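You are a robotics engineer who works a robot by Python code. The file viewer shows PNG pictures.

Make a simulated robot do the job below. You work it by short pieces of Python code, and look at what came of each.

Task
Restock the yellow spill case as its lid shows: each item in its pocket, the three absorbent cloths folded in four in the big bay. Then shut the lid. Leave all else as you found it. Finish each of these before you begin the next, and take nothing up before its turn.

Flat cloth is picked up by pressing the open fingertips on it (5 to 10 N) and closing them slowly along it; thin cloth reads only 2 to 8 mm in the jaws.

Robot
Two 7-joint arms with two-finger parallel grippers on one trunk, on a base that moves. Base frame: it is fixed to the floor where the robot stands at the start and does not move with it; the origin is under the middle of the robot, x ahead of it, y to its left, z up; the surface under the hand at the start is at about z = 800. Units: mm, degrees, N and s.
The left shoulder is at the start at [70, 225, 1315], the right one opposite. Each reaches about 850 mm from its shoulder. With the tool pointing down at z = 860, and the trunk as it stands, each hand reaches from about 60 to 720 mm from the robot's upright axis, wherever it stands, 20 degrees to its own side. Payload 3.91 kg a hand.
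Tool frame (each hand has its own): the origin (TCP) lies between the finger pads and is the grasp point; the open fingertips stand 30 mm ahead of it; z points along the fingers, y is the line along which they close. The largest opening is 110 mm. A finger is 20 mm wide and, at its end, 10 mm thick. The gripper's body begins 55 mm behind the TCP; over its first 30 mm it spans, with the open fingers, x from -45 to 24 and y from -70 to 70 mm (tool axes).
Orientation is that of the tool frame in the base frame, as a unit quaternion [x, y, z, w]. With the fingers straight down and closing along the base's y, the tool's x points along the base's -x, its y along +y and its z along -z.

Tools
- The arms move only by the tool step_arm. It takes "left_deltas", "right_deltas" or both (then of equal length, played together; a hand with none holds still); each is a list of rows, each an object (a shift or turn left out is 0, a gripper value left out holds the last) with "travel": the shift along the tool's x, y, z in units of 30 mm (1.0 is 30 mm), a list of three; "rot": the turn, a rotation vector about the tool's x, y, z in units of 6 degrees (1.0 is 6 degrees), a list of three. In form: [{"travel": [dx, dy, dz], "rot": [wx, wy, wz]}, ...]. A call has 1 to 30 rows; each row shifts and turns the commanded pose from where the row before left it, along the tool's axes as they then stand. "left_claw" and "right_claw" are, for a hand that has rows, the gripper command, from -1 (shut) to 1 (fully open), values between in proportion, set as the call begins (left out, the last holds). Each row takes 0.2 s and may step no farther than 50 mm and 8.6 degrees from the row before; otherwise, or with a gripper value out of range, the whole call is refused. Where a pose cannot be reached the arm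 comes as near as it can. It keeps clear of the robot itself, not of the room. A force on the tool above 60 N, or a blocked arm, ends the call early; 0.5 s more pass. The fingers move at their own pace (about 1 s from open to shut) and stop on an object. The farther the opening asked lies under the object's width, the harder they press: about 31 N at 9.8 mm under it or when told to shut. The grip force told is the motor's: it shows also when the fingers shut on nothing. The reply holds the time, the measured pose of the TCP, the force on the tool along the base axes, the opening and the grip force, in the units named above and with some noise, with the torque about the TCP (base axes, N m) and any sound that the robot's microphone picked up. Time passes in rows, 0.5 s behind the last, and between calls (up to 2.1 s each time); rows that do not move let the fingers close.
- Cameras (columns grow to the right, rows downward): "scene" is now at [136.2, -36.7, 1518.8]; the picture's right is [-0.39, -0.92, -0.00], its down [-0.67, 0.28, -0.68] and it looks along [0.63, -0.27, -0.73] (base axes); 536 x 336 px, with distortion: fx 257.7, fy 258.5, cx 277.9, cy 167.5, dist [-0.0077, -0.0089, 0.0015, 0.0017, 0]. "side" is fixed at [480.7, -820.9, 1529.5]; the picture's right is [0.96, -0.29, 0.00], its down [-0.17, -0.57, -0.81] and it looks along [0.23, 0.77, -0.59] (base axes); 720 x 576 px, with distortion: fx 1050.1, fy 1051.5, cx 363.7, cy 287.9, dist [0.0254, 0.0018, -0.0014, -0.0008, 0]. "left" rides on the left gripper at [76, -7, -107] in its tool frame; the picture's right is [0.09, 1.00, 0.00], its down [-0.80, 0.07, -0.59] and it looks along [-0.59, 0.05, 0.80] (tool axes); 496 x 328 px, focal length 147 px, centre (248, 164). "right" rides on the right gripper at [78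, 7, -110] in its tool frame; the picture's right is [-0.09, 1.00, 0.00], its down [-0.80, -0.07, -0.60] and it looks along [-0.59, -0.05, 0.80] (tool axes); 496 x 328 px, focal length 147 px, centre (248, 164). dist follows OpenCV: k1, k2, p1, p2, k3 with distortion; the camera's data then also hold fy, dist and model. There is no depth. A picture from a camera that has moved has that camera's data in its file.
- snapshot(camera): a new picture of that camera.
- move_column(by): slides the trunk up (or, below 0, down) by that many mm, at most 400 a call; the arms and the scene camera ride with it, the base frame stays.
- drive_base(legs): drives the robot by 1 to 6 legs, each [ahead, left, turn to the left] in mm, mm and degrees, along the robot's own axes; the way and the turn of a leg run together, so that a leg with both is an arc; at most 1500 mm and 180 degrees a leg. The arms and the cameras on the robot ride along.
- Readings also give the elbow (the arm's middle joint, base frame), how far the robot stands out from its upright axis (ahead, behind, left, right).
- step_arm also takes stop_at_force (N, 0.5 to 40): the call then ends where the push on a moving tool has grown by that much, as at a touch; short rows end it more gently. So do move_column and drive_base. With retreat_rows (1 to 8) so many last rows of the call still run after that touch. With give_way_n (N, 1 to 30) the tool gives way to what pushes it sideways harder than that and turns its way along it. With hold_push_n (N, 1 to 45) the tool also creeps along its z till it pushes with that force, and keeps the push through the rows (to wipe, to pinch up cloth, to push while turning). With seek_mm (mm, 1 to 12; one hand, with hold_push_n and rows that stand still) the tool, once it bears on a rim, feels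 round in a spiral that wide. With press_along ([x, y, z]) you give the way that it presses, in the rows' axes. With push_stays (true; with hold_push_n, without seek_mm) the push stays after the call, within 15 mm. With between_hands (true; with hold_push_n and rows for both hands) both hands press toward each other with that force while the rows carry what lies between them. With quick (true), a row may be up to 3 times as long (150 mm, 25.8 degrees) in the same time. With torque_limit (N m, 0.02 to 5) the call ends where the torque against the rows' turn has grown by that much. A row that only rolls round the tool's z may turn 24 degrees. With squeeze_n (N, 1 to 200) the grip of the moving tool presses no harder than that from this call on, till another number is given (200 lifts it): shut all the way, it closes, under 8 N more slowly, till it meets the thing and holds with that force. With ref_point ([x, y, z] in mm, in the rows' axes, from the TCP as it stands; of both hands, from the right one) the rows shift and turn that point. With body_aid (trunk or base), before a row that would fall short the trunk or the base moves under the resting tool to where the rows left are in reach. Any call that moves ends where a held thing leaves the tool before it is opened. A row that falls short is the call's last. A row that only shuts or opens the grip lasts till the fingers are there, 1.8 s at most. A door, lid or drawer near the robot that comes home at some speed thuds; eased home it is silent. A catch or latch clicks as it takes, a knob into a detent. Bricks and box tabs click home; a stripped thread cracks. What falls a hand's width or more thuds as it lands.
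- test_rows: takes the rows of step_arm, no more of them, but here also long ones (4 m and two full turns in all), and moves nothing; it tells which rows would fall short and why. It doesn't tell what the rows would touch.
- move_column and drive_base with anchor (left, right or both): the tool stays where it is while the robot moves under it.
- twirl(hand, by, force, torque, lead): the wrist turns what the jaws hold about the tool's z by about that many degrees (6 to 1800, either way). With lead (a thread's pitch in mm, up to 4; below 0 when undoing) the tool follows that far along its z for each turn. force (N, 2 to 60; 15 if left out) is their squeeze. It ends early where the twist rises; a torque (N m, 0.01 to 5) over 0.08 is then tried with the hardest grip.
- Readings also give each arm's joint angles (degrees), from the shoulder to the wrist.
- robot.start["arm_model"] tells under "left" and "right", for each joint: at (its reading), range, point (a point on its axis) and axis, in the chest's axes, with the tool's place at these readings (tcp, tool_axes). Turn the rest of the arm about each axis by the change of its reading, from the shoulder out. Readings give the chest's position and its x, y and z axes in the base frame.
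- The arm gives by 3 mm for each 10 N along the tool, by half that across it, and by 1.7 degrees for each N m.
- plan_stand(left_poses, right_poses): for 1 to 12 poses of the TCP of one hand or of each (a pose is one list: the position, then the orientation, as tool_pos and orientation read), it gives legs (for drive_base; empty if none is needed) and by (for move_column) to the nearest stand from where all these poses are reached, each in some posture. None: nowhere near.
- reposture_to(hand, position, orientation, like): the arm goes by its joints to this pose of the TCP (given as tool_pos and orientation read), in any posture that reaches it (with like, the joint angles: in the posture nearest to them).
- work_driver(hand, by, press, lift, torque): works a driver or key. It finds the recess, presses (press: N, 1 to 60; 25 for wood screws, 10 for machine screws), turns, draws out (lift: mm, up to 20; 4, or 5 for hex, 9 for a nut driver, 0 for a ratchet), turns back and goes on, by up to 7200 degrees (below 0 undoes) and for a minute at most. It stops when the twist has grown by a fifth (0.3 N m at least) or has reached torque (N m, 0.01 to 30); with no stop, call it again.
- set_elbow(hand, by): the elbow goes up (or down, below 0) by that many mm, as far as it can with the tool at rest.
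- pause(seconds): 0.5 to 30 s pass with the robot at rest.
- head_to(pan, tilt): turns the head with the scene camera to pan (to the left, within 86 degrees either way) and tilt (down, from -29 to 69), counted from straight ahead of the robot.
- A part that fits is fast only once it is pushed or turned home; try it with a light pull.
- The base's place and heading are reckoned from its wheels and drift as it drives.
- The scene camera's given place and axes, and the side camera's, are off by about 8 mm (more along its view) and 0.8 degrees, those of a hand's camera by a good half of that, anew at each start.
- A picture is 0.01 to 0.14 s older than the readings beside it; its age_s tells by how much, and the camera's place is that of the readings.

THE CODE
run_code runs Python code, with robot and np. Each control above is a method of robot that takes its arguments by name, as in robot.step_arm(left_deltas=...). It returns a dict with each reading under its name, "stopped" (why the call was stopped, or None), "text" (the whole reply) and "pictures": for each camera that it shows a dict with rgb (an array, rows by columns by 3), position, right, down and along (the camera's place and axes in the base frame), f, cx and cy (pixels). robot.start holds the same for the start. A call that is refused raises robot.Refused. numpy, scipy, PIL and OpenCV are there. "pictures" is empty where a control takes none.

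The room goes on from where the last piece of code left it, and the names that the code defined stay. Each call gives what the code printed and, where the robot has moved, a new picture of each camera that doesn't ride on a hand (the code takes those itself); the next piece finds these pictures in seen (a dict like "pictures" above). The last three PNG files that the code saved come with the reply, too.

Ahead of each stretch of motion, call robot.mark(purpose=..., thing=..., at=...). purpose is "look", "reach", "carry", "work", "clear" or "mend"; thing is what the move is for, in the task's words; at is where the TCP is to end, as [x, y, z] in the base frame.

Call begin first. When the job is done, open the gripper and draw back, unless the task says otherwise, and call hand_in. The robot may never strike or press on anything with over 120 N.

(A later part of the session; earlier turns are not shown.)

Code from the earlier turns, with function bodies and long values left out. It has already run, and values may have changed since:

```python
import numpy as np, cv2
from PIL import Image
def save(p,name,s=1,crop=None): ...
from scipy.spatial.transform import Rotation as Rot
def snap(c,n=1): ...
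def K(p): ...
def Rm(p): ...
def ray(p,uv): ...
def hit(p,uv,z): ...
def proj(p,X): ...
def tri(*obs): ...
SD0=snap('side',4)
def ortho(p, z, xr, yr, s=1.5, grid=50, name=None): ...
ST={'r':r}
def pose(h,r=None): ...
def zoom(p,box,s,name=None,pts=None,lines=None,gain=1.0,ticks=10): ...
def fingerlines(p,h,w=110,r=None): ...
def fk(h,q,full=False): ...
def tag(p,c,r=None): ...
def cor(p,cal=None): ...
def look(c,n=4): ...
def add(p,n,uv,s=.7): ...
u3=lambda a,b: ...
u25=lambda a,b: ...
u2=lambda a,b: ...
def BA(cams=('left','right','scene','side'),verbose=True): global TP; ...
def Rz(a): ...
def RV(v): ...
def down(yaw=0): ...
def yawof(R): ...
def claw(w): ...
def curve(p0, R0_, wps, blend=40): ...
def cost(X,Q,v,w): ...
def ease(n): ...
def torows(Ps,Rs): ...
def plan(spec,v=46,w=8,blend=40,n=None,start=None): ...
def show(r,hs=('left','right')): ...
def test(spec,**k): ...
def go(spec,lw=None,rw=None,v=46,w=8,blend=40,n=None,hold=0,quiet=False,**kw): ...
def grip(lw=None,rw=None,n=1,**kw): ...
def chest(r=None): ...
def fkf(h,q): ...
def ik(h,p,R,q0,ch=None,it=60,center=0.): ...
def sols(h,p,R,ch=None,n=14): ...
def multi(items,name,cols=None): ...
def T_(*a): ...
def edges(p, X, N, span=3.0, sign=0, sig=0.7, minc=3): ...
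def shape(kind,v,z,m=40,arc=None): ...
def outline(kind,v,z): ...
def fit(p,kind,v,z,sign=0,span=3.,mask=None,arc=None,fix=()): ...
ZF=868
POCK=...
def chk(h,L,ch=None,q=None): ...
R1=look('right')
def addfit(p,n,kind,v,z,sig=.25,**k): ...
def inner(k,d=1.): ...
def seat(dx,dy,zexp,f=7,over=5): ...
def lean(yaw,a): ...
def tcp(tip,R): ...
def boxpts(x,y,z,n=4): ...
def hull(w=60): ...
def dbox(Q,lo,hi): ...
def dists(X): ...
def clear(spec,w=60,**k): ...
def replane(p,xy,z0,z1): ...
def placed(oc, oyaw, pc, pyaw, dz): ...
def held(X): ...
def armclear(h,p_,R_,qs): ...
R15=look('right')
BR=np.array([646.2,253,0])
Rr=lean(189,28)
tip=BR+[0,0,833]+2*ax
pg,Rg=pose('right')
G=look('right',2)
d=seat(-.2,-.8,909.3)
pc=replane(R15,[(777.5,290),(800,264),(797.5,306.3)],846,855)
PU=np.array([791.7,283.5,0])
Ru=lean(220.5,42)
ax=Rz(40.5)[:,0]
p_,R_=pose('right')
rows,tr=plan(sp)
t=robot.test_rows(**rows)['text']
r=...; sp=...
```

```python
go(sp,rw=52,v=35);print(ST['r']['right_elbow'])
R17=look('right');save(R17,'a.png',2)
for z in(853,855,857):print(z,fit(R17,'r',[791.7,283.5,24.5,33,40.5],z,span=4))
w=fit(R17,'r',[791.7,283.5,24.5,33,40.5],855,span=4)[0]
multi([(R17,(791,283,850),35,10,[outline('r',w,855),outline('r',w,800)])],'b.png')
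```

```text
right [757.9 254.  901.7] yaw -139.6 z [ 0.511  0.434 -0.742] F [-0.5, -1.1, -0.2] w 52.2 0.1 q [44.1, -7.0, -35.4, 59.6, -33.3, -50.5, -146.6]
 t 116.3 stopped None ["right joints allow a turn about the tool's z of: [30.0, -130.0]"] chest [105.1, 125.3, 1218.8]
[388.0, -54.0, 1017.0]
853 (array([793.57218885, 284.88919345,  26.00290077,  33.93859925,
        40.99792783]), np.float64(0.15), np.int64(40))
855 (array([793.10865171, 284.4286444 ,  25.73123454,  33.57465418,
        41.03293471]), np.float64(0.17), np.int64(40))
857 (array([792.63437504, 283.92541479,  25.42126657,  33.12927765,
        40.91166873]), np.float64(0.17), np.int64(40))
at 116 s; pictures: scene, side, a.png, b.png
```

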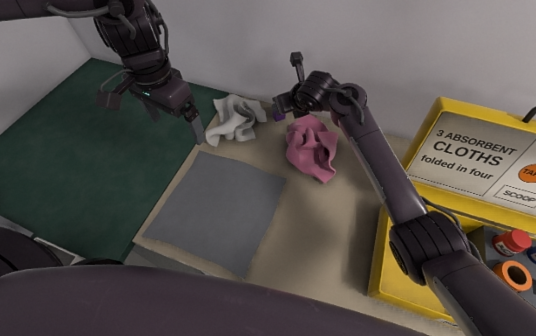

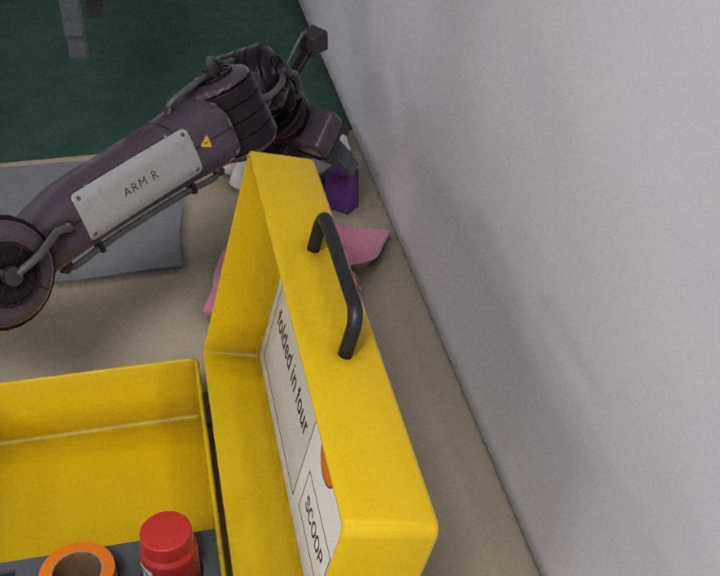

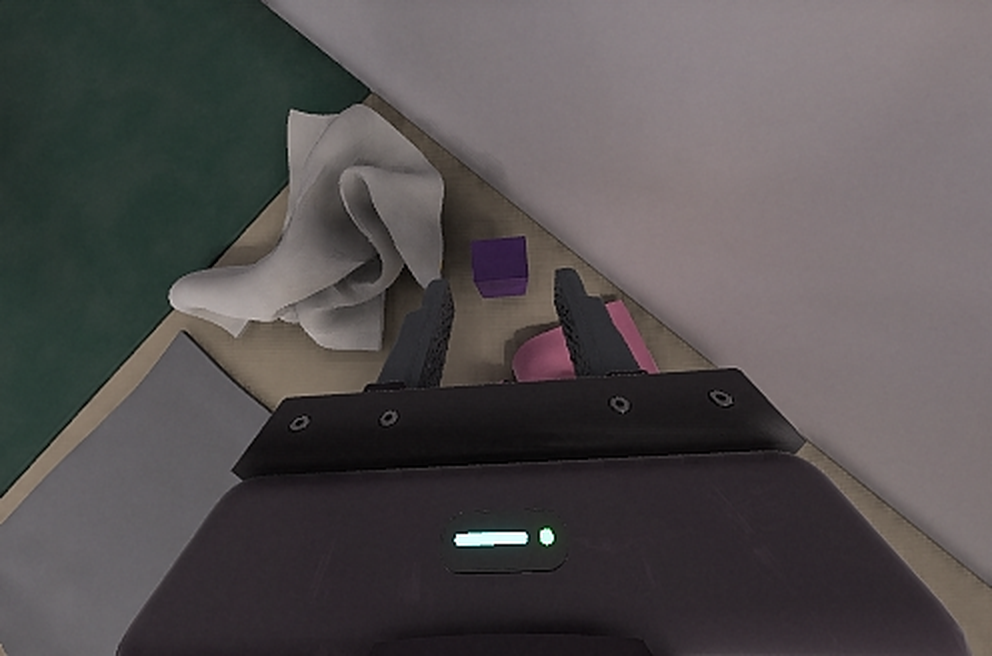

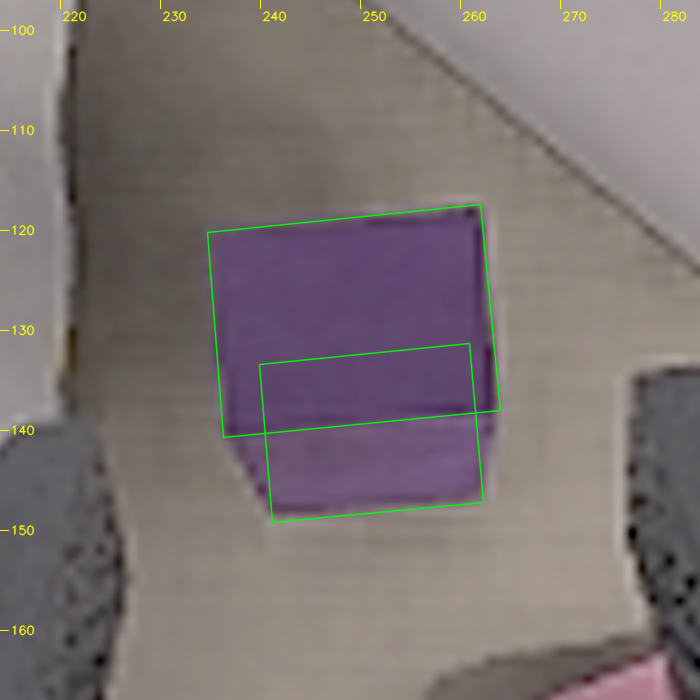

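```python
PU=np.array([793.1,284.4,0]);Ru=lean(221,42);ax=Rz(41)[:,0];tip=PU+[0,0,839]+3*ax
go({'right':[(tcp(tip,Ru),Ru)]},v=16)
r=grip(rw=0,squeeze_n=25)
pg,Rg=pose('right');G=look('right',2)
if 29<r['right_grip_width']<36:
    pt,Rt=placed(PU,41,POCK['pH'][1],-4.7,76)
    robot.mark(purpose='carry',thing='pH box',at=(pt-[0,0,26]).round().tolist())
    r=robot.move_column(by=100);ST['r']=r;show(r,['right'])
    sp={'right':[((560,110,975),lean(195,28)),((450,-110,985),lean(178,18)),((420,-280,990),lean(175.3,28)),(pt+[0,0,42],Rt),(pt,Rt)]}
    clear(sp,w=33);test(sp);print(pt)
```

```text
right [780.5 273.6 860.4] yaw -139.1 z [ 0.506  0.439 -0.743] F [-0.7, 0.8, 0.5] w 52.2 0.0 q [52.1, -10.6, -43.6, 40.6, -29.2, -37.2, -144.9]
 t 117.8 stopped None ["right joints allow a turn about the tool's z of: [40.0, -130.0]"] chest [105.2, 125.3, 1219.4]
right [779.3 274.2 860.3] yaw -138.9 z [ 0.507  0.439 -0.742] F [-1.0, 0.3, 0.4] w 32.5 23.9 q [51.8, -10.4, -44.0, 41.2, -28.9, -37.4, -144.9]
 t 119.0 stopped None ["right joints allow a turn about the tool's z of: [40.0, -130.0]"] chest [105.2, 125.4, 1219.4]
right [780.3 274.3 959.5] yaw -138.9 z [ 0.507  0.439 -0.742] F [0.3, -0.7, -1.3] w 32.5 23.0 q [52.0, -10.4, -44.2, 41.0, -28.9, -37.1, -144.7]
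 t 120.7 stopped None [] chest [106.0, 125.7, 1319.6]
right 19 rows; clearance {'lid': (59, 'finger', 9), 'case': (32, 'finger', 19), 'wall': (23, 'finger', 0), 'bottles': (32, 'finger', 19)}
19 rows: every row is in reach
[ 408.76180318 -344.04727619  936.3       ]
at 121 s; pictures: scene, side
```

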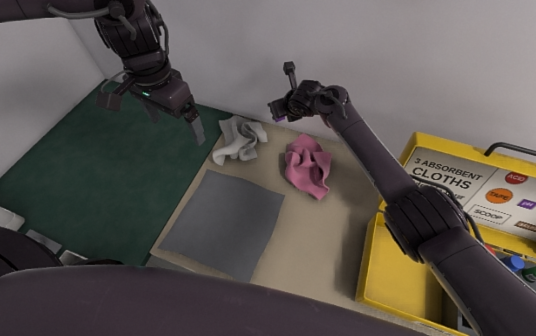

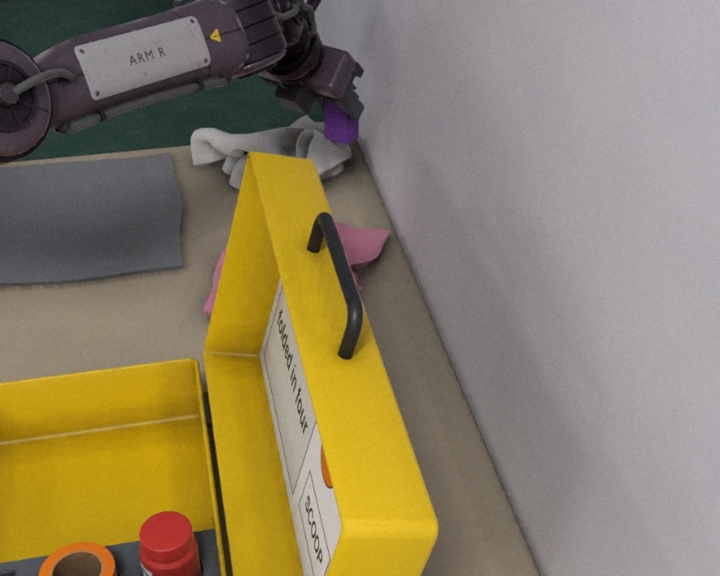

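```python
go(sp);print(ST['r']['right_elbow'])
R18=look('right');save(R18,'a.png',2)
ol=held(outline('r',[*PU[:2],25.5,33.3,41],855));c=ol[:4].mean(0);print('pred',c,ol[:4,2])
print('box',fit(R18,'r',[c[0],c[1],25.5,33.3,-4.7],c[2],span=3))
print([fit(R18,'c',v,z,span=4)[0].round(1) for v,z in(([487,-411,11],920),([492,-350,14.7],920),([498,-284,18.3],919.5))],fit(R18,'c',[431,-280.5,17.3],895,sign=1,span=4)[0].round(1))
a=zoom(R18,(170,80,330,220),5,gain=1.6,lines=[proj(cor(R18),ol),proj(cor(R18),outline(*POCK['pH'],ZF))]);b=zoom(G,(170,80,330,220),5,gain=1.6,lines=[proj(cor(R18),ol)])
Image.fromarray(np.hstack([a,b])).save('b.png')
```

```text
right [ 410.6 -346.   938.2] yaw 175.5 z [ 0.664 -0.054 -0.746] F [-0.1, -0.4, -0.7] w 32.5 23.1 q [62.0, 115.5, -120.5, 123.3, 8.6, -12.2, -101.0]
 t 126.9 stopped None ["right joints allow a turn about the tool's z of: [290.0, -70.0]"] chest [103.0, 122.2, 1319.5]
[65.0, -380.0, 1364.0]
pred [ 427.50974756 -348.70514486  932.78588617] [932.70381919 932.69802692 932.86795314 932.87374541]
box (array([ 428.01452435, -348.7118846 ,   24.88760392,   33.6068876 ,
         -3.60023932]), np.float64(0.16), np.int64(38))
[array([ 490.3, -411. ,   11.2]), array([ 494.8, -350. ,   14.6]), array([ 499.8, -283.8,   18.7])] [ 433.2 -280.4   17.3]
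at 127 s; pictures: scene, side, a.png, b.png
```

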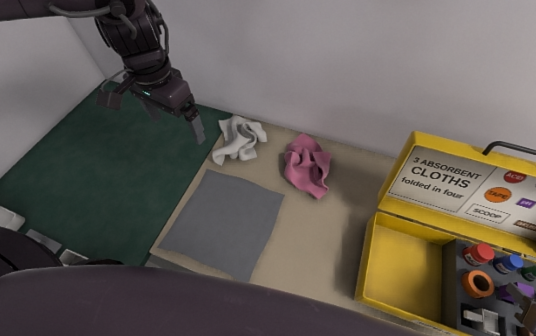

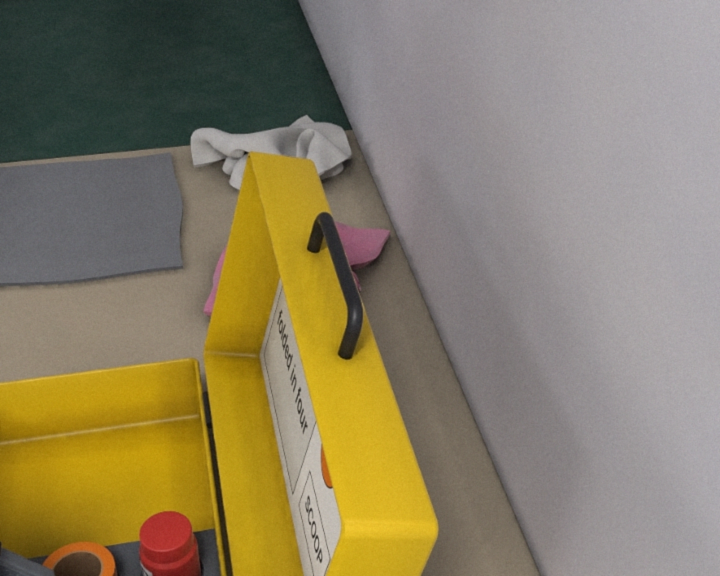

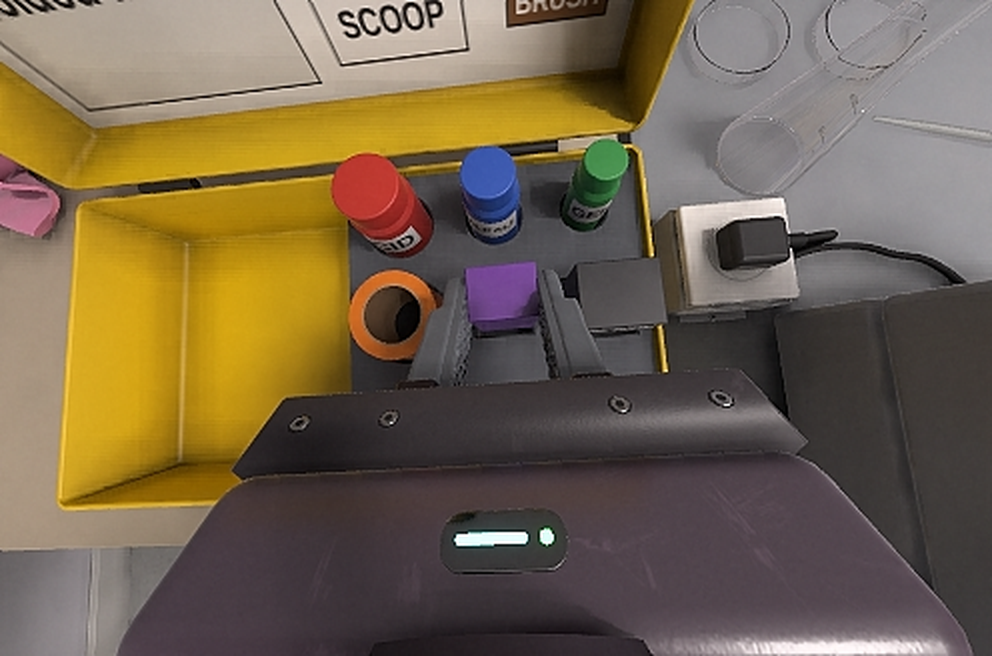

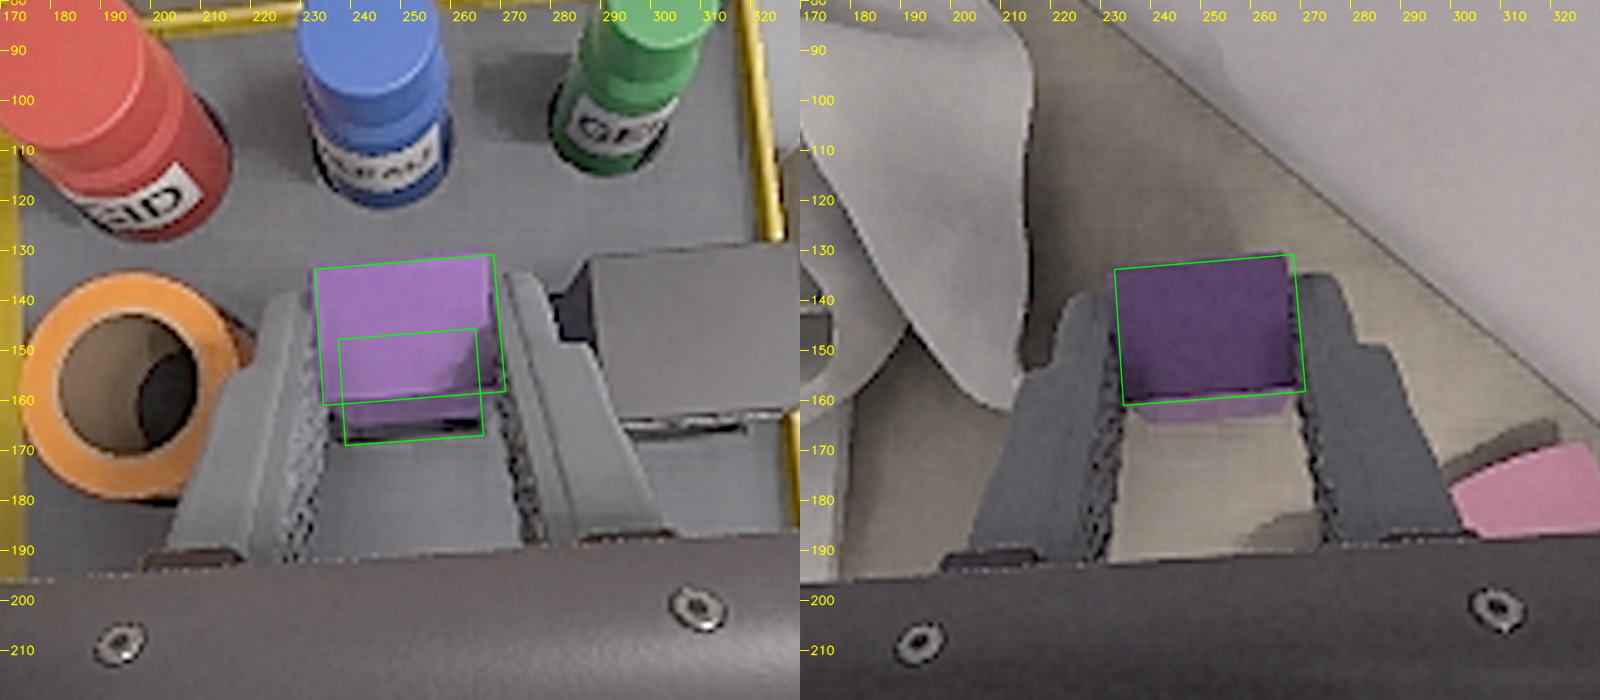

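```python
d=seat(-.4,1.6,910.3)
if d<3:
    robot.mark(purpose='clear',thing='pH box',at=[400,-250,1000]);grip(rw=41)
    p_,R_=pose('right')
    sp={'right':[(p_+[-6,0,55],R_),((400,-270,1000),lean(140,18))]}
    clear(sp,w=41);test(sp);go(sp,blend=30)
    R19=look('right');save(R19,'a.png',3)
print('legs',hit(cor(R1),[u3(1325,140),u3(1316,347)],0).round(0))
```

```text
right [ 410.  -343.6  910.4] yaw 175.5 z [ 0.664 -0.054 -0.746] F [0.6, -0.5, -0.1] w 32.5 23.8 q [61.5, 109.6, -125.3, 119.4, 14.8, -13.2, -101.0]
 t 129.0 stopped stopped in row 7 (right hand): the force on the tool changed by as much as was asked; the commanded pose now lies on the row's line, as far along as the tool got ["right joints allow a turn about the tool's z of: [300.0, -70.0]", "stopped in row 7 (right hand): the force on the tool changed by as much as was asked; the commanded pose now lies on the row's line, as far along as the tool got"] chest [103.0, 122.2, 1319.5]
left to go 0.1
right [ 409.6 -343.4  910.6] yaw 175.5 z [ 0.664 -0.054 -0.746] F [0.7, -0.3, -0.2] w 41.5 0.0 q [61.5, 109.7, -125.2, 119.5, 14.7, -13.2, -101.0]
 t 130.2 stopped None ["right joints allow a turn about the tool's z of: [300.0, -70.0]"] chest [102.9, 122.3, 1319.5]
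right 8 rows; clearance {'lid': (102, 'finger', 0), 'case': (6, 'finger', 0), 'wall': (320, 'cam', 8), 'bottles': (31, 'finger', 0)}
8 rows: every row is in reach
right [ 399.3 -270.2 1000.1] yaw 140.1 z [ 0.239 -0.194 -0.952] F [0.3, -1.6, 1.0] w 41.5 0.0 q [67.2, 103.3, -87.2, 138.9, -67.1, -28.2, -18.1]
 t 132.2 stopped None ["right joints allow a turn about the tool's z of: [190.0, -150.0]"] chest [103.5, 122.7, 1320.0]
legs [[-579.  663.    0.]
 [-545. 1155.    0.]]
at 132 s; pictures: scene, side, a.png
```

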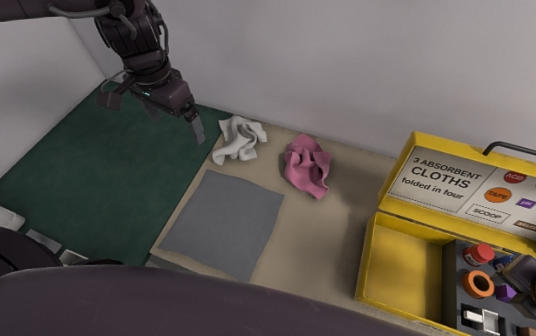

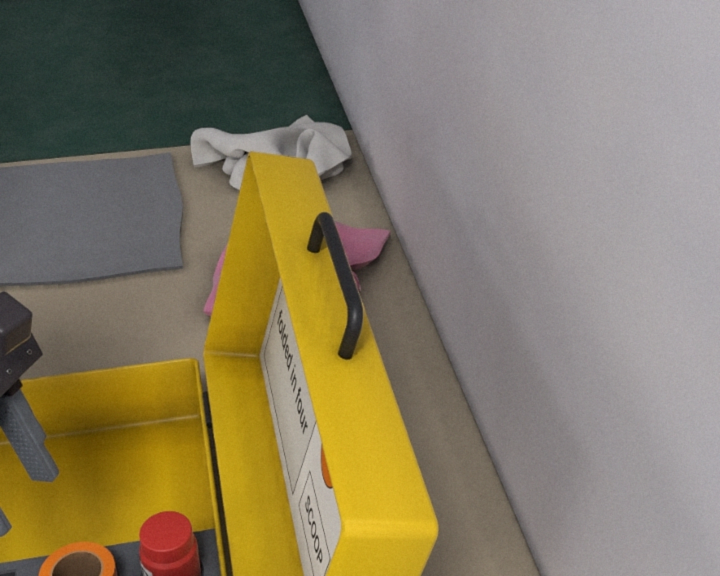

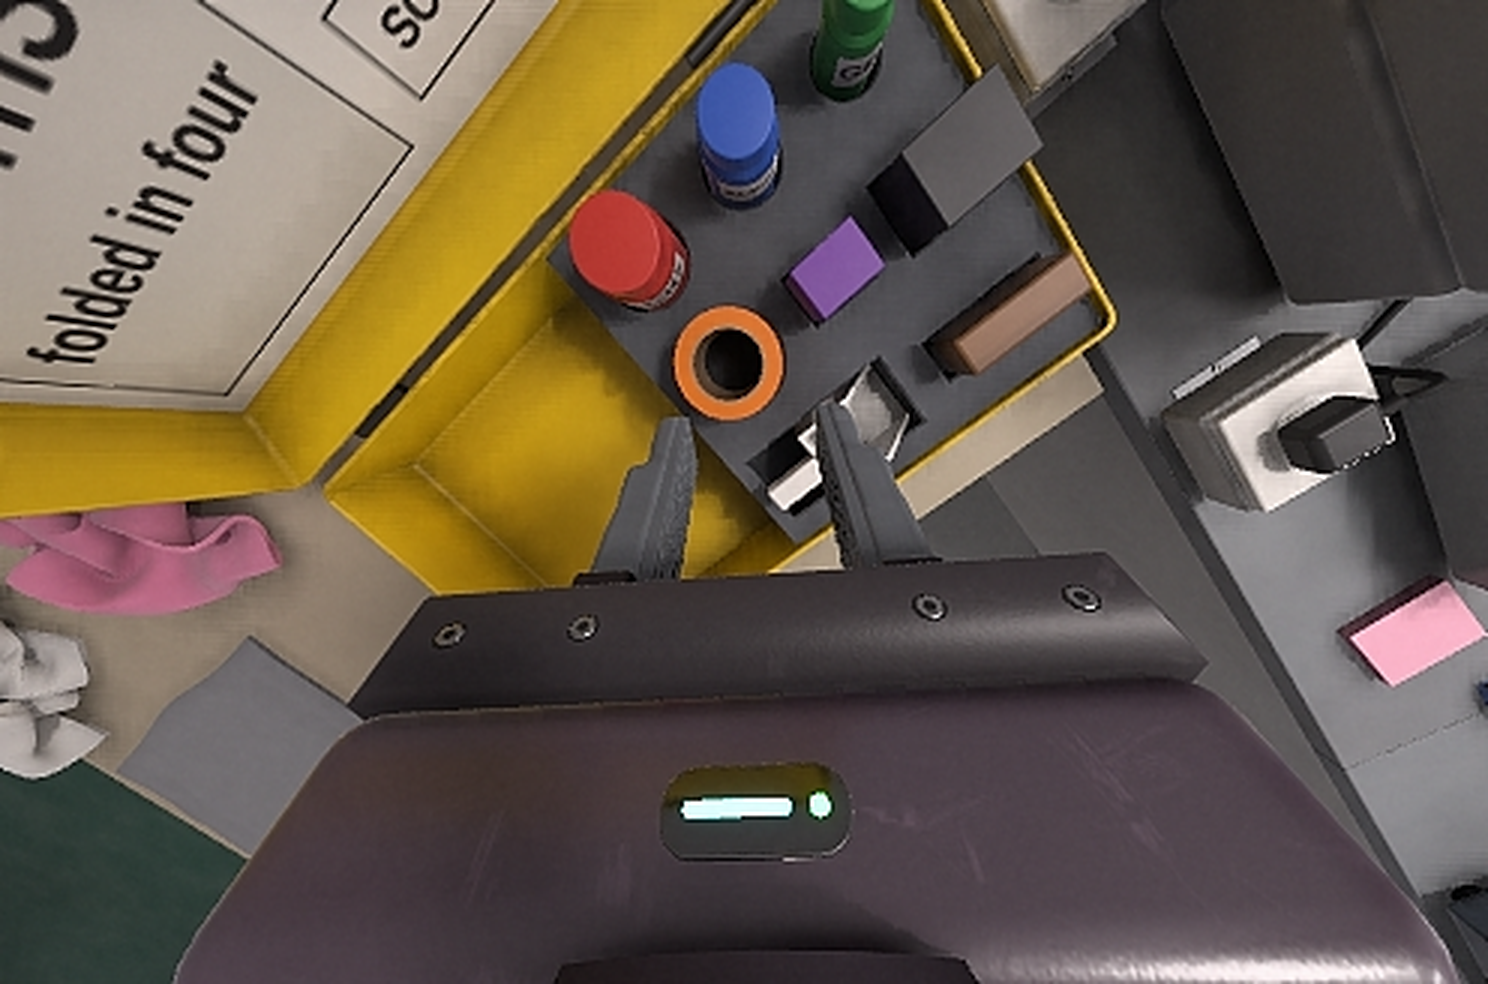

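```python
robot.mark(purpose='reach',thing='grey absorbent cloth',at=[335,255,830])
r=robot.drive_base(legs=[[-48,165,0]]);ST['r']=r;show(r);print(r['robot x, y, heading'])
r=robot.head_to(pan=-6,tilt=57);ST['r']=r
S4=look('scene',6);L3=look('left');R20=look('right');save(S4,'a.png',3)
a=ortho(S4,801,(260,860),(-80,560),1.2);b=ortho(L3,801,(260,860),(-80,560),1.2)
Image.fromarray(np.hstack([a,b])).save('b.png')
```

```text
left [ 469.7  605.2 1129.5] yaw -14.8 z [ 0.  0. -1.] F [-1.4, 0.1, 0.0] w 109.9 0.1 q [143.1, 59.1, -140.3, 117.0, -77.1, 20.7, 124.0]
right [ 351.9  -99.  1000.6] yaw 140.4 z [ 0.239 -0.193 -0.952] F [-1.0, 0.5, 1.1] w 41.5 0.0 q [67.2, 103.3, -87.2, 138.8, -67.2, -28.2, -18.1]
 t 134.3 stopped None [] chest [54.8, 293.3, 1320.0]
[52.3, 294.6, 0.3]
at 136 s; pictures: scene, side, a.png, b.png
```

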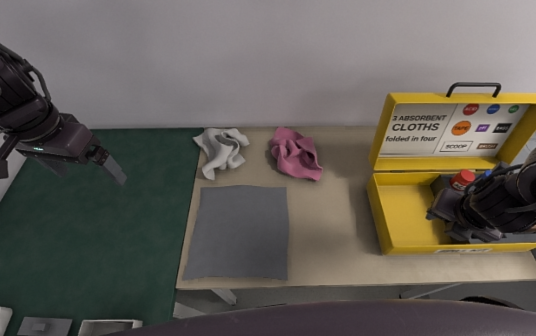

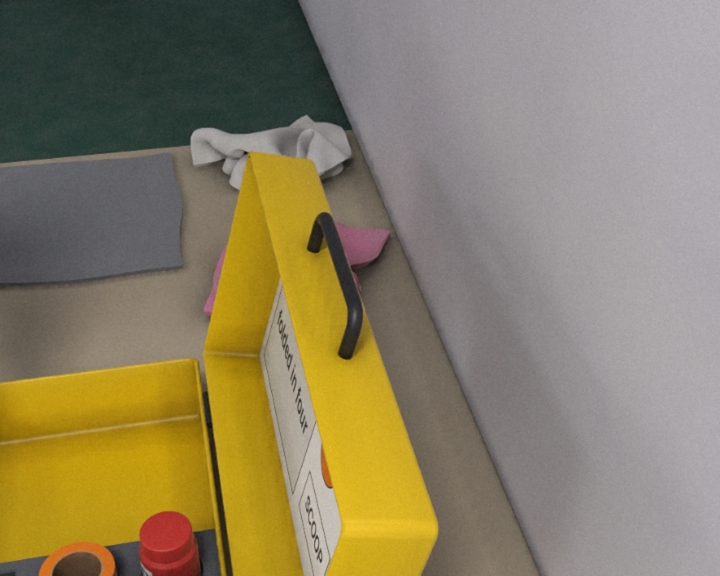

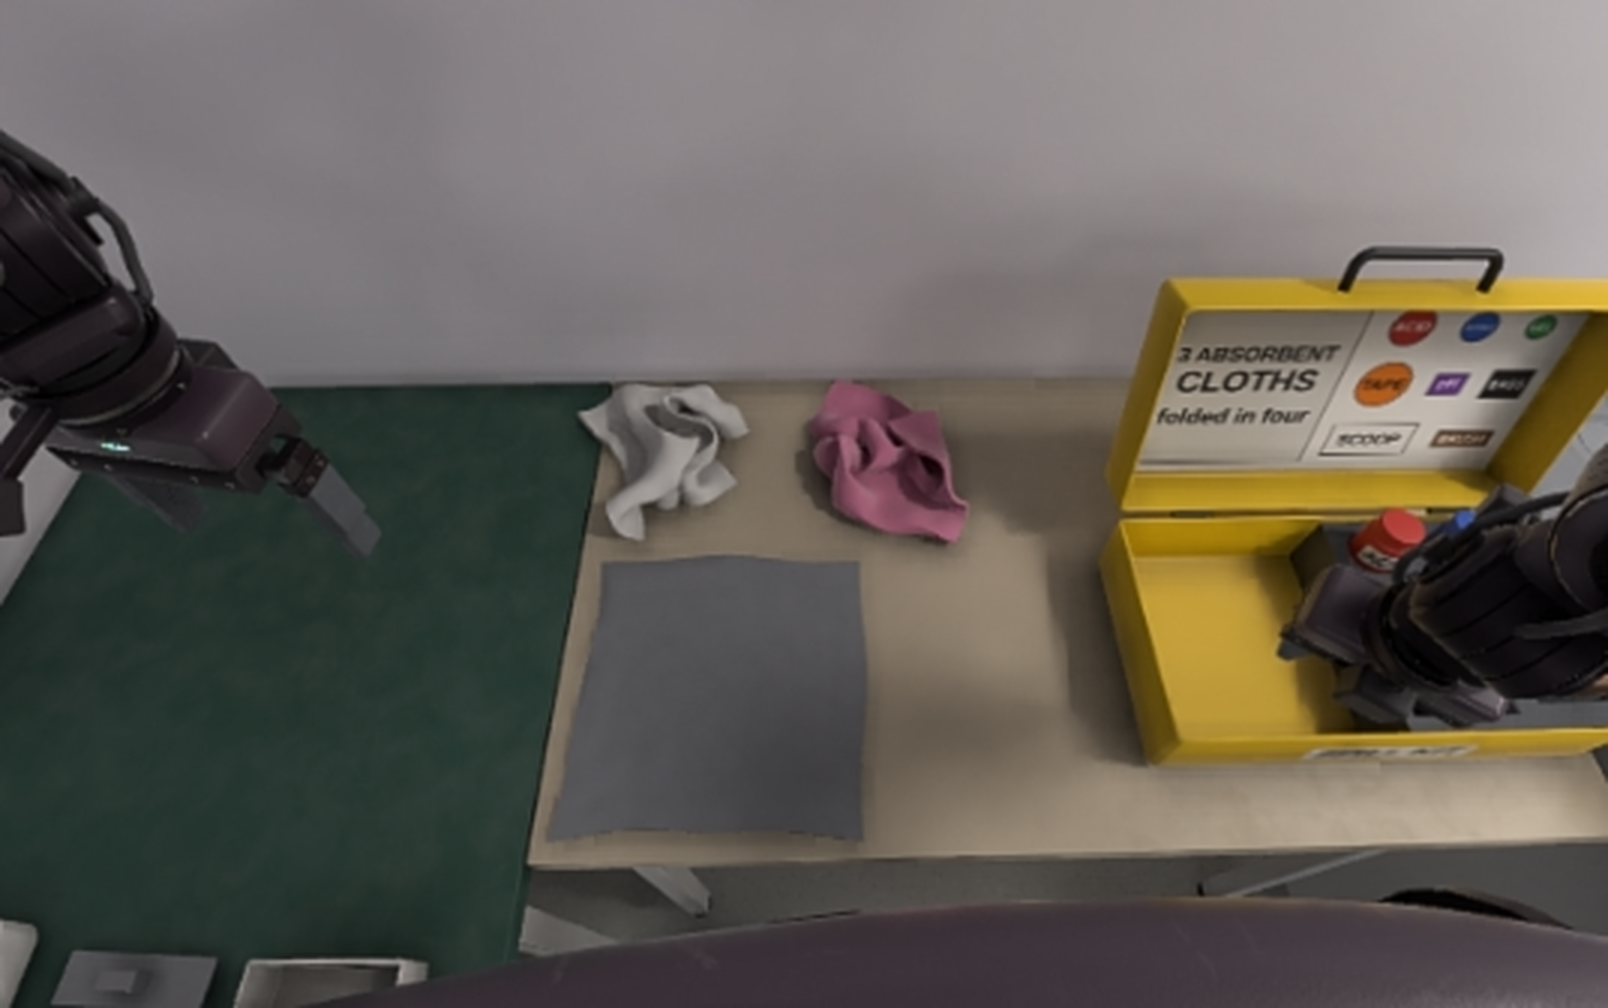

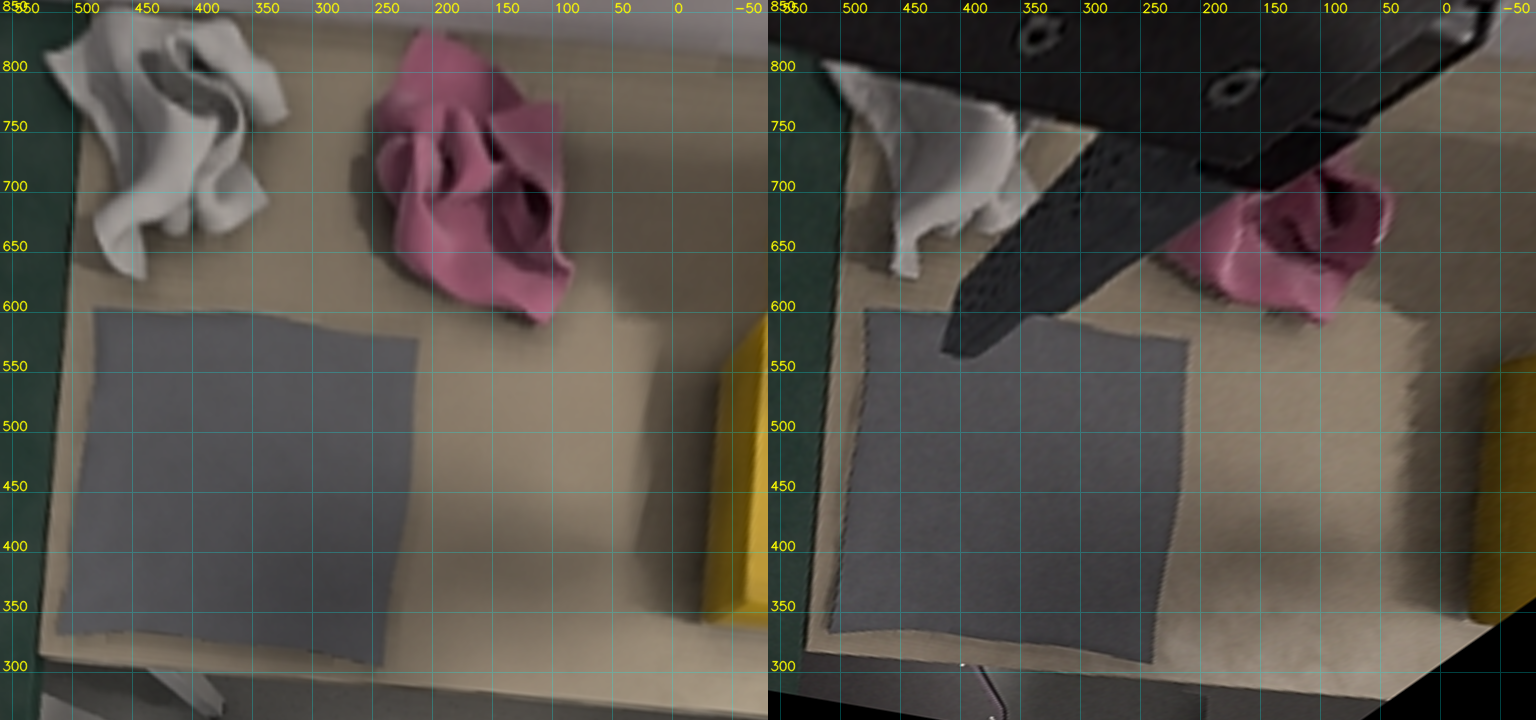

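```python
NL,NR,FR,FL=[np.array(x,float) for x in((332,510,0),(306,240,0),(577,211,0),(603,481,0))]
cy=-5.8;U,V=Rz(cy)[:,0],Rz(cy)[:,1];Z=np.array([0,0,1.])
gl=NL+28*U-20*V;gr=NR+28*U+20*V;RL=down(cy-90);RR=down(cy+90)
sp={'left':[(gl+[20,25,930],RL),(gl+Z*850,RL)],'right':[((365,60,975),lean(110,5)),(gr+[5,-20,920],RR),(gr+Z*850,RR)]}
test(sp)
test({'left':sp['left']+[(gl+Z*832,RL),(gl+110*U+Z*950,RL),(gl+200*U+Z*845,RL)],'right':sp['right']+[(gr+Z*832,RR),(gr+110*U+Z*950,RR),(gr+200*U+Z*845,RR)]})
rows,tr=plan(sp)
if 'every row' in robot.test_rows(**rows)['text']:
    go(sp,lw=36,rw=36);print(ST['r']['left_elbow'],ST['r']['right_elbow'])
    L4=look('left');R21=look('right')
    Image.fromarray(np.hstack([zoom(L4,(100,20,400,220),2.6,gain=1.4,ticks=0),zoom(R21,(100,20,400,220),2.6,gain=1.4,ticks=0)])).save('a.png')
    Image.fromarray(np.hstack([ortho(L4,802,(290,450),(430,590),4,grid=20),ortho(R21,802,(280,440),(160,320),4,grid=20)])).save('b.png')
```

```text
14 rows: every row is in reach
20 rows: every row is in reach
left [357.9 487.4 850.1] yaw -96.0 z [-0.003  0.    -1.   ] F [-2.7, -2.3, -1.1] w 35.7 0.1 q [80.3, 47.8, -125.5, 118.0, -53.4, -24.8, 58.1]
right [335.8 256.9 849.6] yaw 84.2 z [ 0.003 -0.    -1.   ] F [0.4, 2.1, 0.3] w 36.5 0.0 q [73.4, 16.7, -116.8, 109.1, -64.6, -25.5, 96.4]
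 t 139.4 stopped None ["left joints allow a turn about the tool's z of: [240.0, -120.0]", "right joints allow a turn about the tool's z of: [80.0, -290.0]"] chest [56.5, 293.6, 1319.8]
[330.0, 729.0, 1272.0] [400.0, -1.0, 1228.0]
at 139 s; pictures: scene, side, a.png, b.png
```

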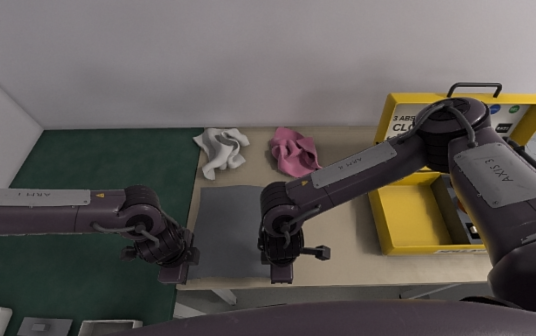

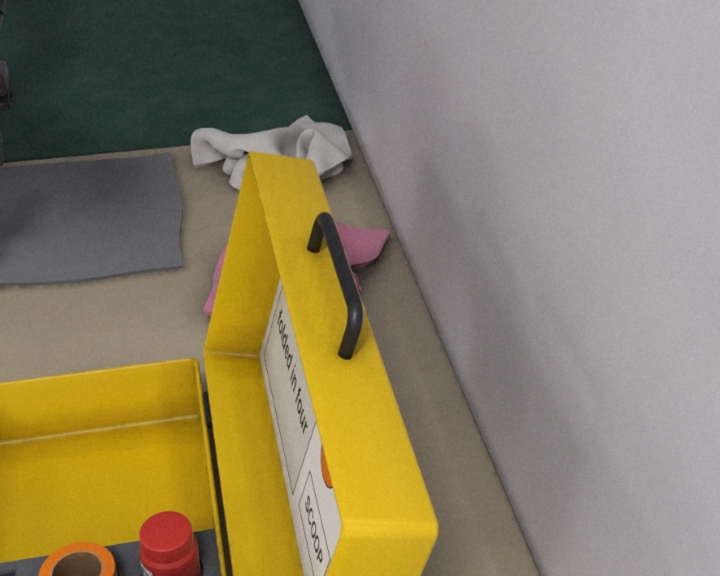

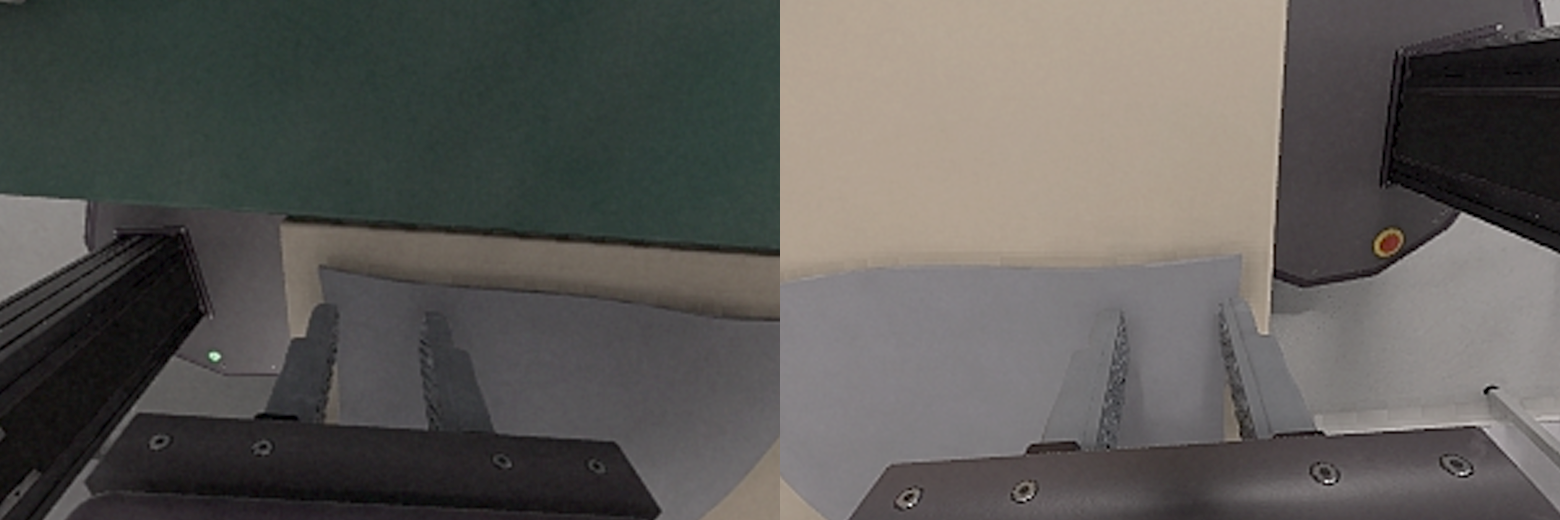

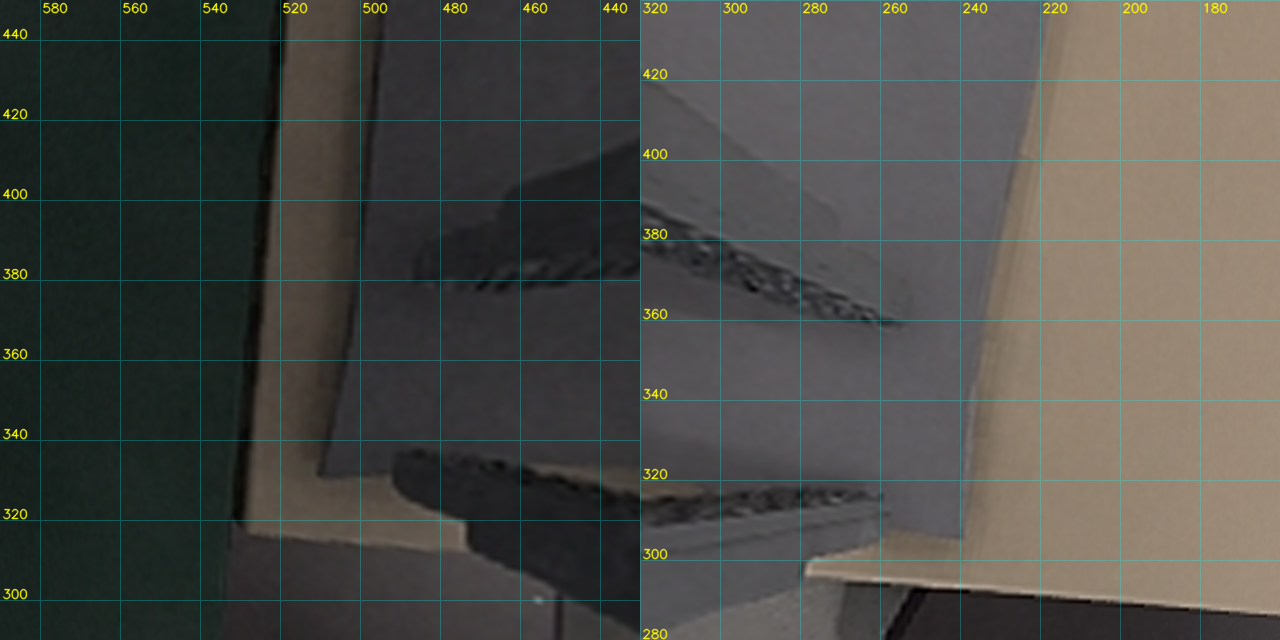

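```python
def meanF(r,hs): return {h:r[h+'_wrist_force'] for h in hs}
gl=gl+1.5*U
go({'left':[(gl+Z*835,RL)],'right':[(gr+Z*835,RR)]},v=10)
robot.mark(purpose='work',thing='grey absorbent cloth: pinch the near corners',at=(gr+Z*831).round().tolist())
r=grip(lw=36,rw=36,n=4,hold_push_n=7,push_stays=True)
r=grip(lw=0,rw=0,n=7,hold_push_n=7,squeeze_n=25)
L5=look('left',2);R22=look('right',2)
Image.fromarray(np.hstack([zoom(L5,(170,80,330,200),5,gain=1.5,ticks=0),zoom(R22,(170,80,330,200),5,gain=1.4,ticks=0)])).save('a.png')
```

```text
left [359.4 486.7 835.3] yaw -95.5 z [ 0.006 -0.    -1.   ] F [-2.9, -1.5, -0.5] w 35.7 0.0 q [78.1, 46.8, -125.7, 115.6, -51.1, -25.7, 56.9]
right [335.4 256.5 835.4] yaw 84.2 z [ 0.003 -0.    -1.   ] F [0.9, 2.8, 2.1] w 36.5 0.1 q [71.8, 16.4, -117.8, 106.9, -62.8, -26.3, 94.4]
 t 140.2 stopped None ["left joints allow a turn about the tool's z of: [230.0, -120.0]", "right joints allow a turn about the tool's z of: [90.0, -280.0]"] chest [56.4, 293.6, 1319.9]
left [359.1 486.4 833.5] yaw -95.7 z [ 0.006 -0.    -1.   ] F [-3.6, -0.2, 7.0] w 35.4 0.1 q [77.8, 46.6, -125.7, 115.2, -50.9, -25.7, 56.4]
right [335.5 256.9 834. ] yaw 84.2 z [ 0.004  0.001 -1.   ] F [1.1, 2.4, 6.0] w 36.2 0.1 q [71.6, 16.3, -117.8, 106.6, -62.5, -26.4, 94.1]
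 t 141.4 stopped None ["left joints allow a turn about the tool's z of: [230.0, -120.0]", "right joints allow a turn about the tool's z of: [90.0, -280.0]"] chest [55.4, 293.3, 1319.9]
left [359.6 485.4 833.8] yaw -95.8 z [ 0.004 -0.007 -1.   ] F [-3.1, -1.2, 8.4] w 3.5 29.1 q [77.7, 46.8, -125.5, 115.2, -50.6, -25.5, 56.0]
right [335.9 257.9 834.3] yaw 84.1 z [ 0.003  0.006 -1.   ] F [1.1, 3.6, 4.8] w 3.2 30.7 q [71.5, 16.4, -117.6, 106.5, -62.4, -26.3, 94.0]
 t 144.6 stopped None ["left joints allow a turn about the tool's z of: [230.0, -120.0]", "right joints allow a turn about the tool's z of: [90.0, -280.0]"] chest [55.4, 293.3, 1319.9]
at 145 s; pictures: scene, side, a.png
```

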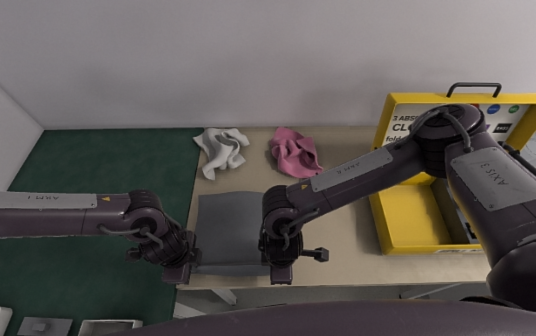

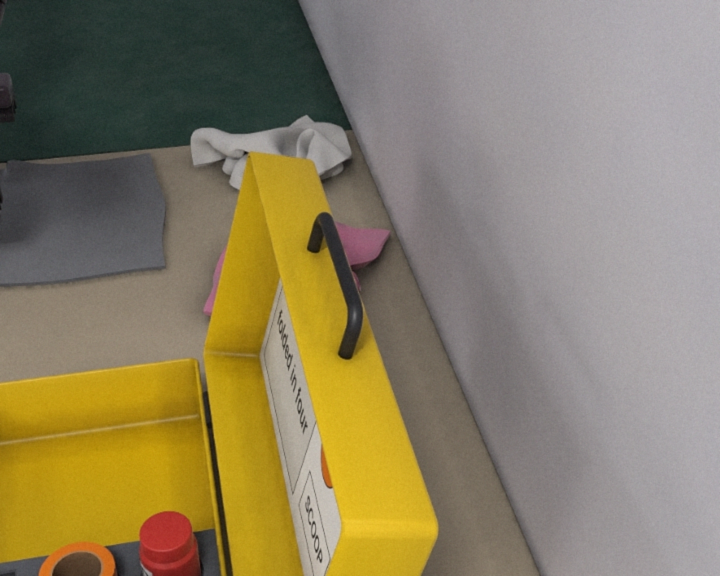

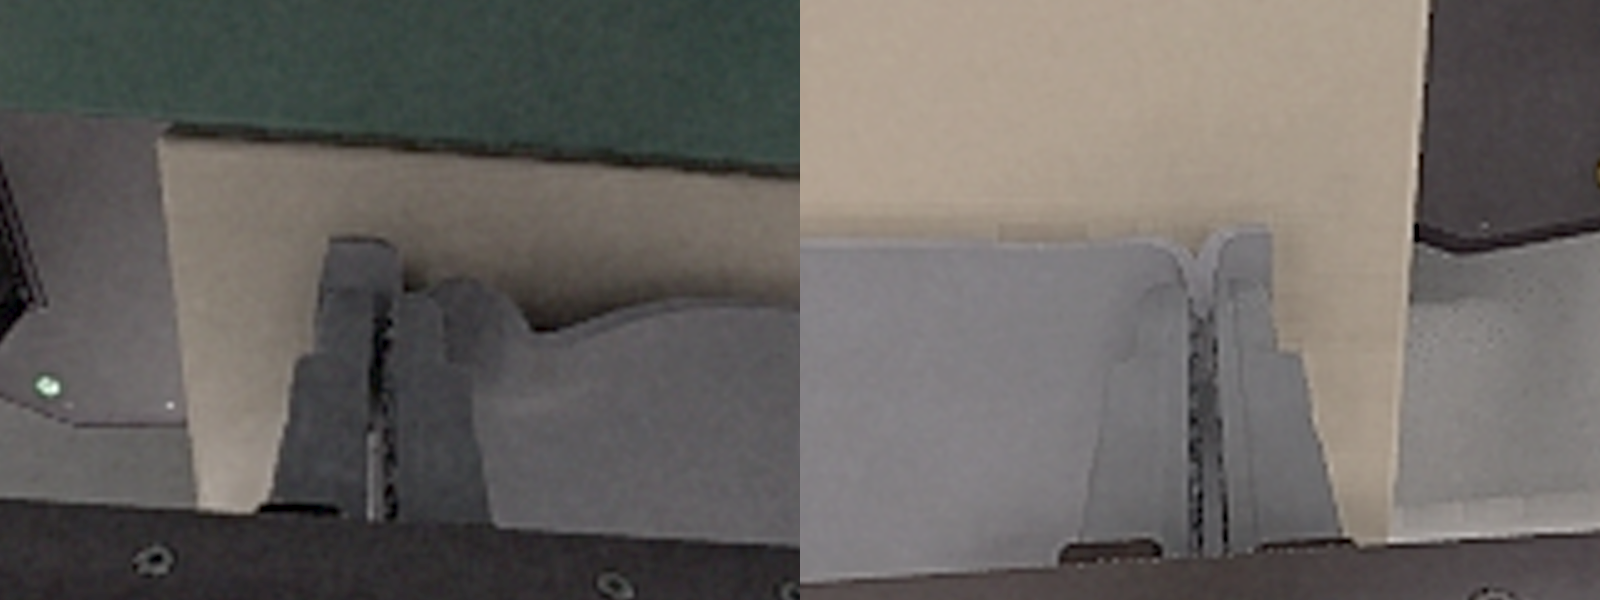

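```python
SD2=look('side',2)
old=hit(cor(SD0),[(171,153.5),(182.5,266.5)],803);new=hit(SD2,[(150,154.5),(165,267)],803);dF=new-old;print(dF)
FL2=FL+dF[0]*[1,1,0];FR2=FR+dF[1]*[1,1,0]
pl,_=pose('left');pr,_=pose('right');pl[2]=0;pr[2]=0
el=FL2-52*U-20*V;er=FR2-52*U+20*V;print(el,er,(el-pl)@U,(er-pr)@U,np.linalg.norm(pl-pr),np.linalg.norm(el-er))
ARC=[(.08,24),(.3,64),(.52,92),(.76,72),(.93,40),(1,16)]
def arc(a,b,R_,z0=834,A=ARC): return [(a+(b-a)*t+Z*(z0+h),R_) for t,h in A]
robot.mark(purpose='work',thing='grey absorbent cloth: first fold',at=(er+Z*850).round().tolist())
go({'left':arc(pl,el,RL),'right':arc(pr,er,RR)},v=20,blend=25)
L6=look('left',2);R23=look('right',2);SD3=look('side',2)
Image.fromarray(np.hstack([zoom(L6,(100,40,400,200),2.6,gain=1.5,ticks=0),zoom(R23,(100,40,400,200),2.6,gain=1.4,ticks=0)])).save('a.png')
zoom(SD3,(0,100,240,320),4,'b.png',ticks=0);
```

```text
[[-2.80255187e+01  4.95643512e+00  0.00000000e+00]
 [-1.98054333e+01  4.60359774e+00  1.13686838e-13]]
[521.21955854 471.3137484    0.        ] [507.48189579 240.75613937   0.        ] 162.21568539377634 172.436013180143 228.73115222898696 230.9665223772865
left [521.4 472.1 846.7] yaw -95.8 z [-0.001 -0.001 -1.   ] F [-2.4, -4.9, 2.2] w 3.2 28.8 q [81.2, 32.8, -118.0, 86.5, -56.8, -5.6, 48.0]
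right [508.9 241.  848.8] yaw 84.6 z [-0.004 -0.001 -1.   ] F [0.8, 3.4, 2.0] w 3.2 30.9 q [77.7, 15.1, -113.1, 80.2, -62.2, -7.4, 71.3]
 t 147.8 stopped None ["left joints allow a turn about the tool's z of: [230.0, -140.0]", "right joints allow a turn about the tool's z of: [120.0, -260.0]"] chest [57.7, 293.3, 1319.9]
at 148 s; pictures: scene, side, a.png, b.png
```

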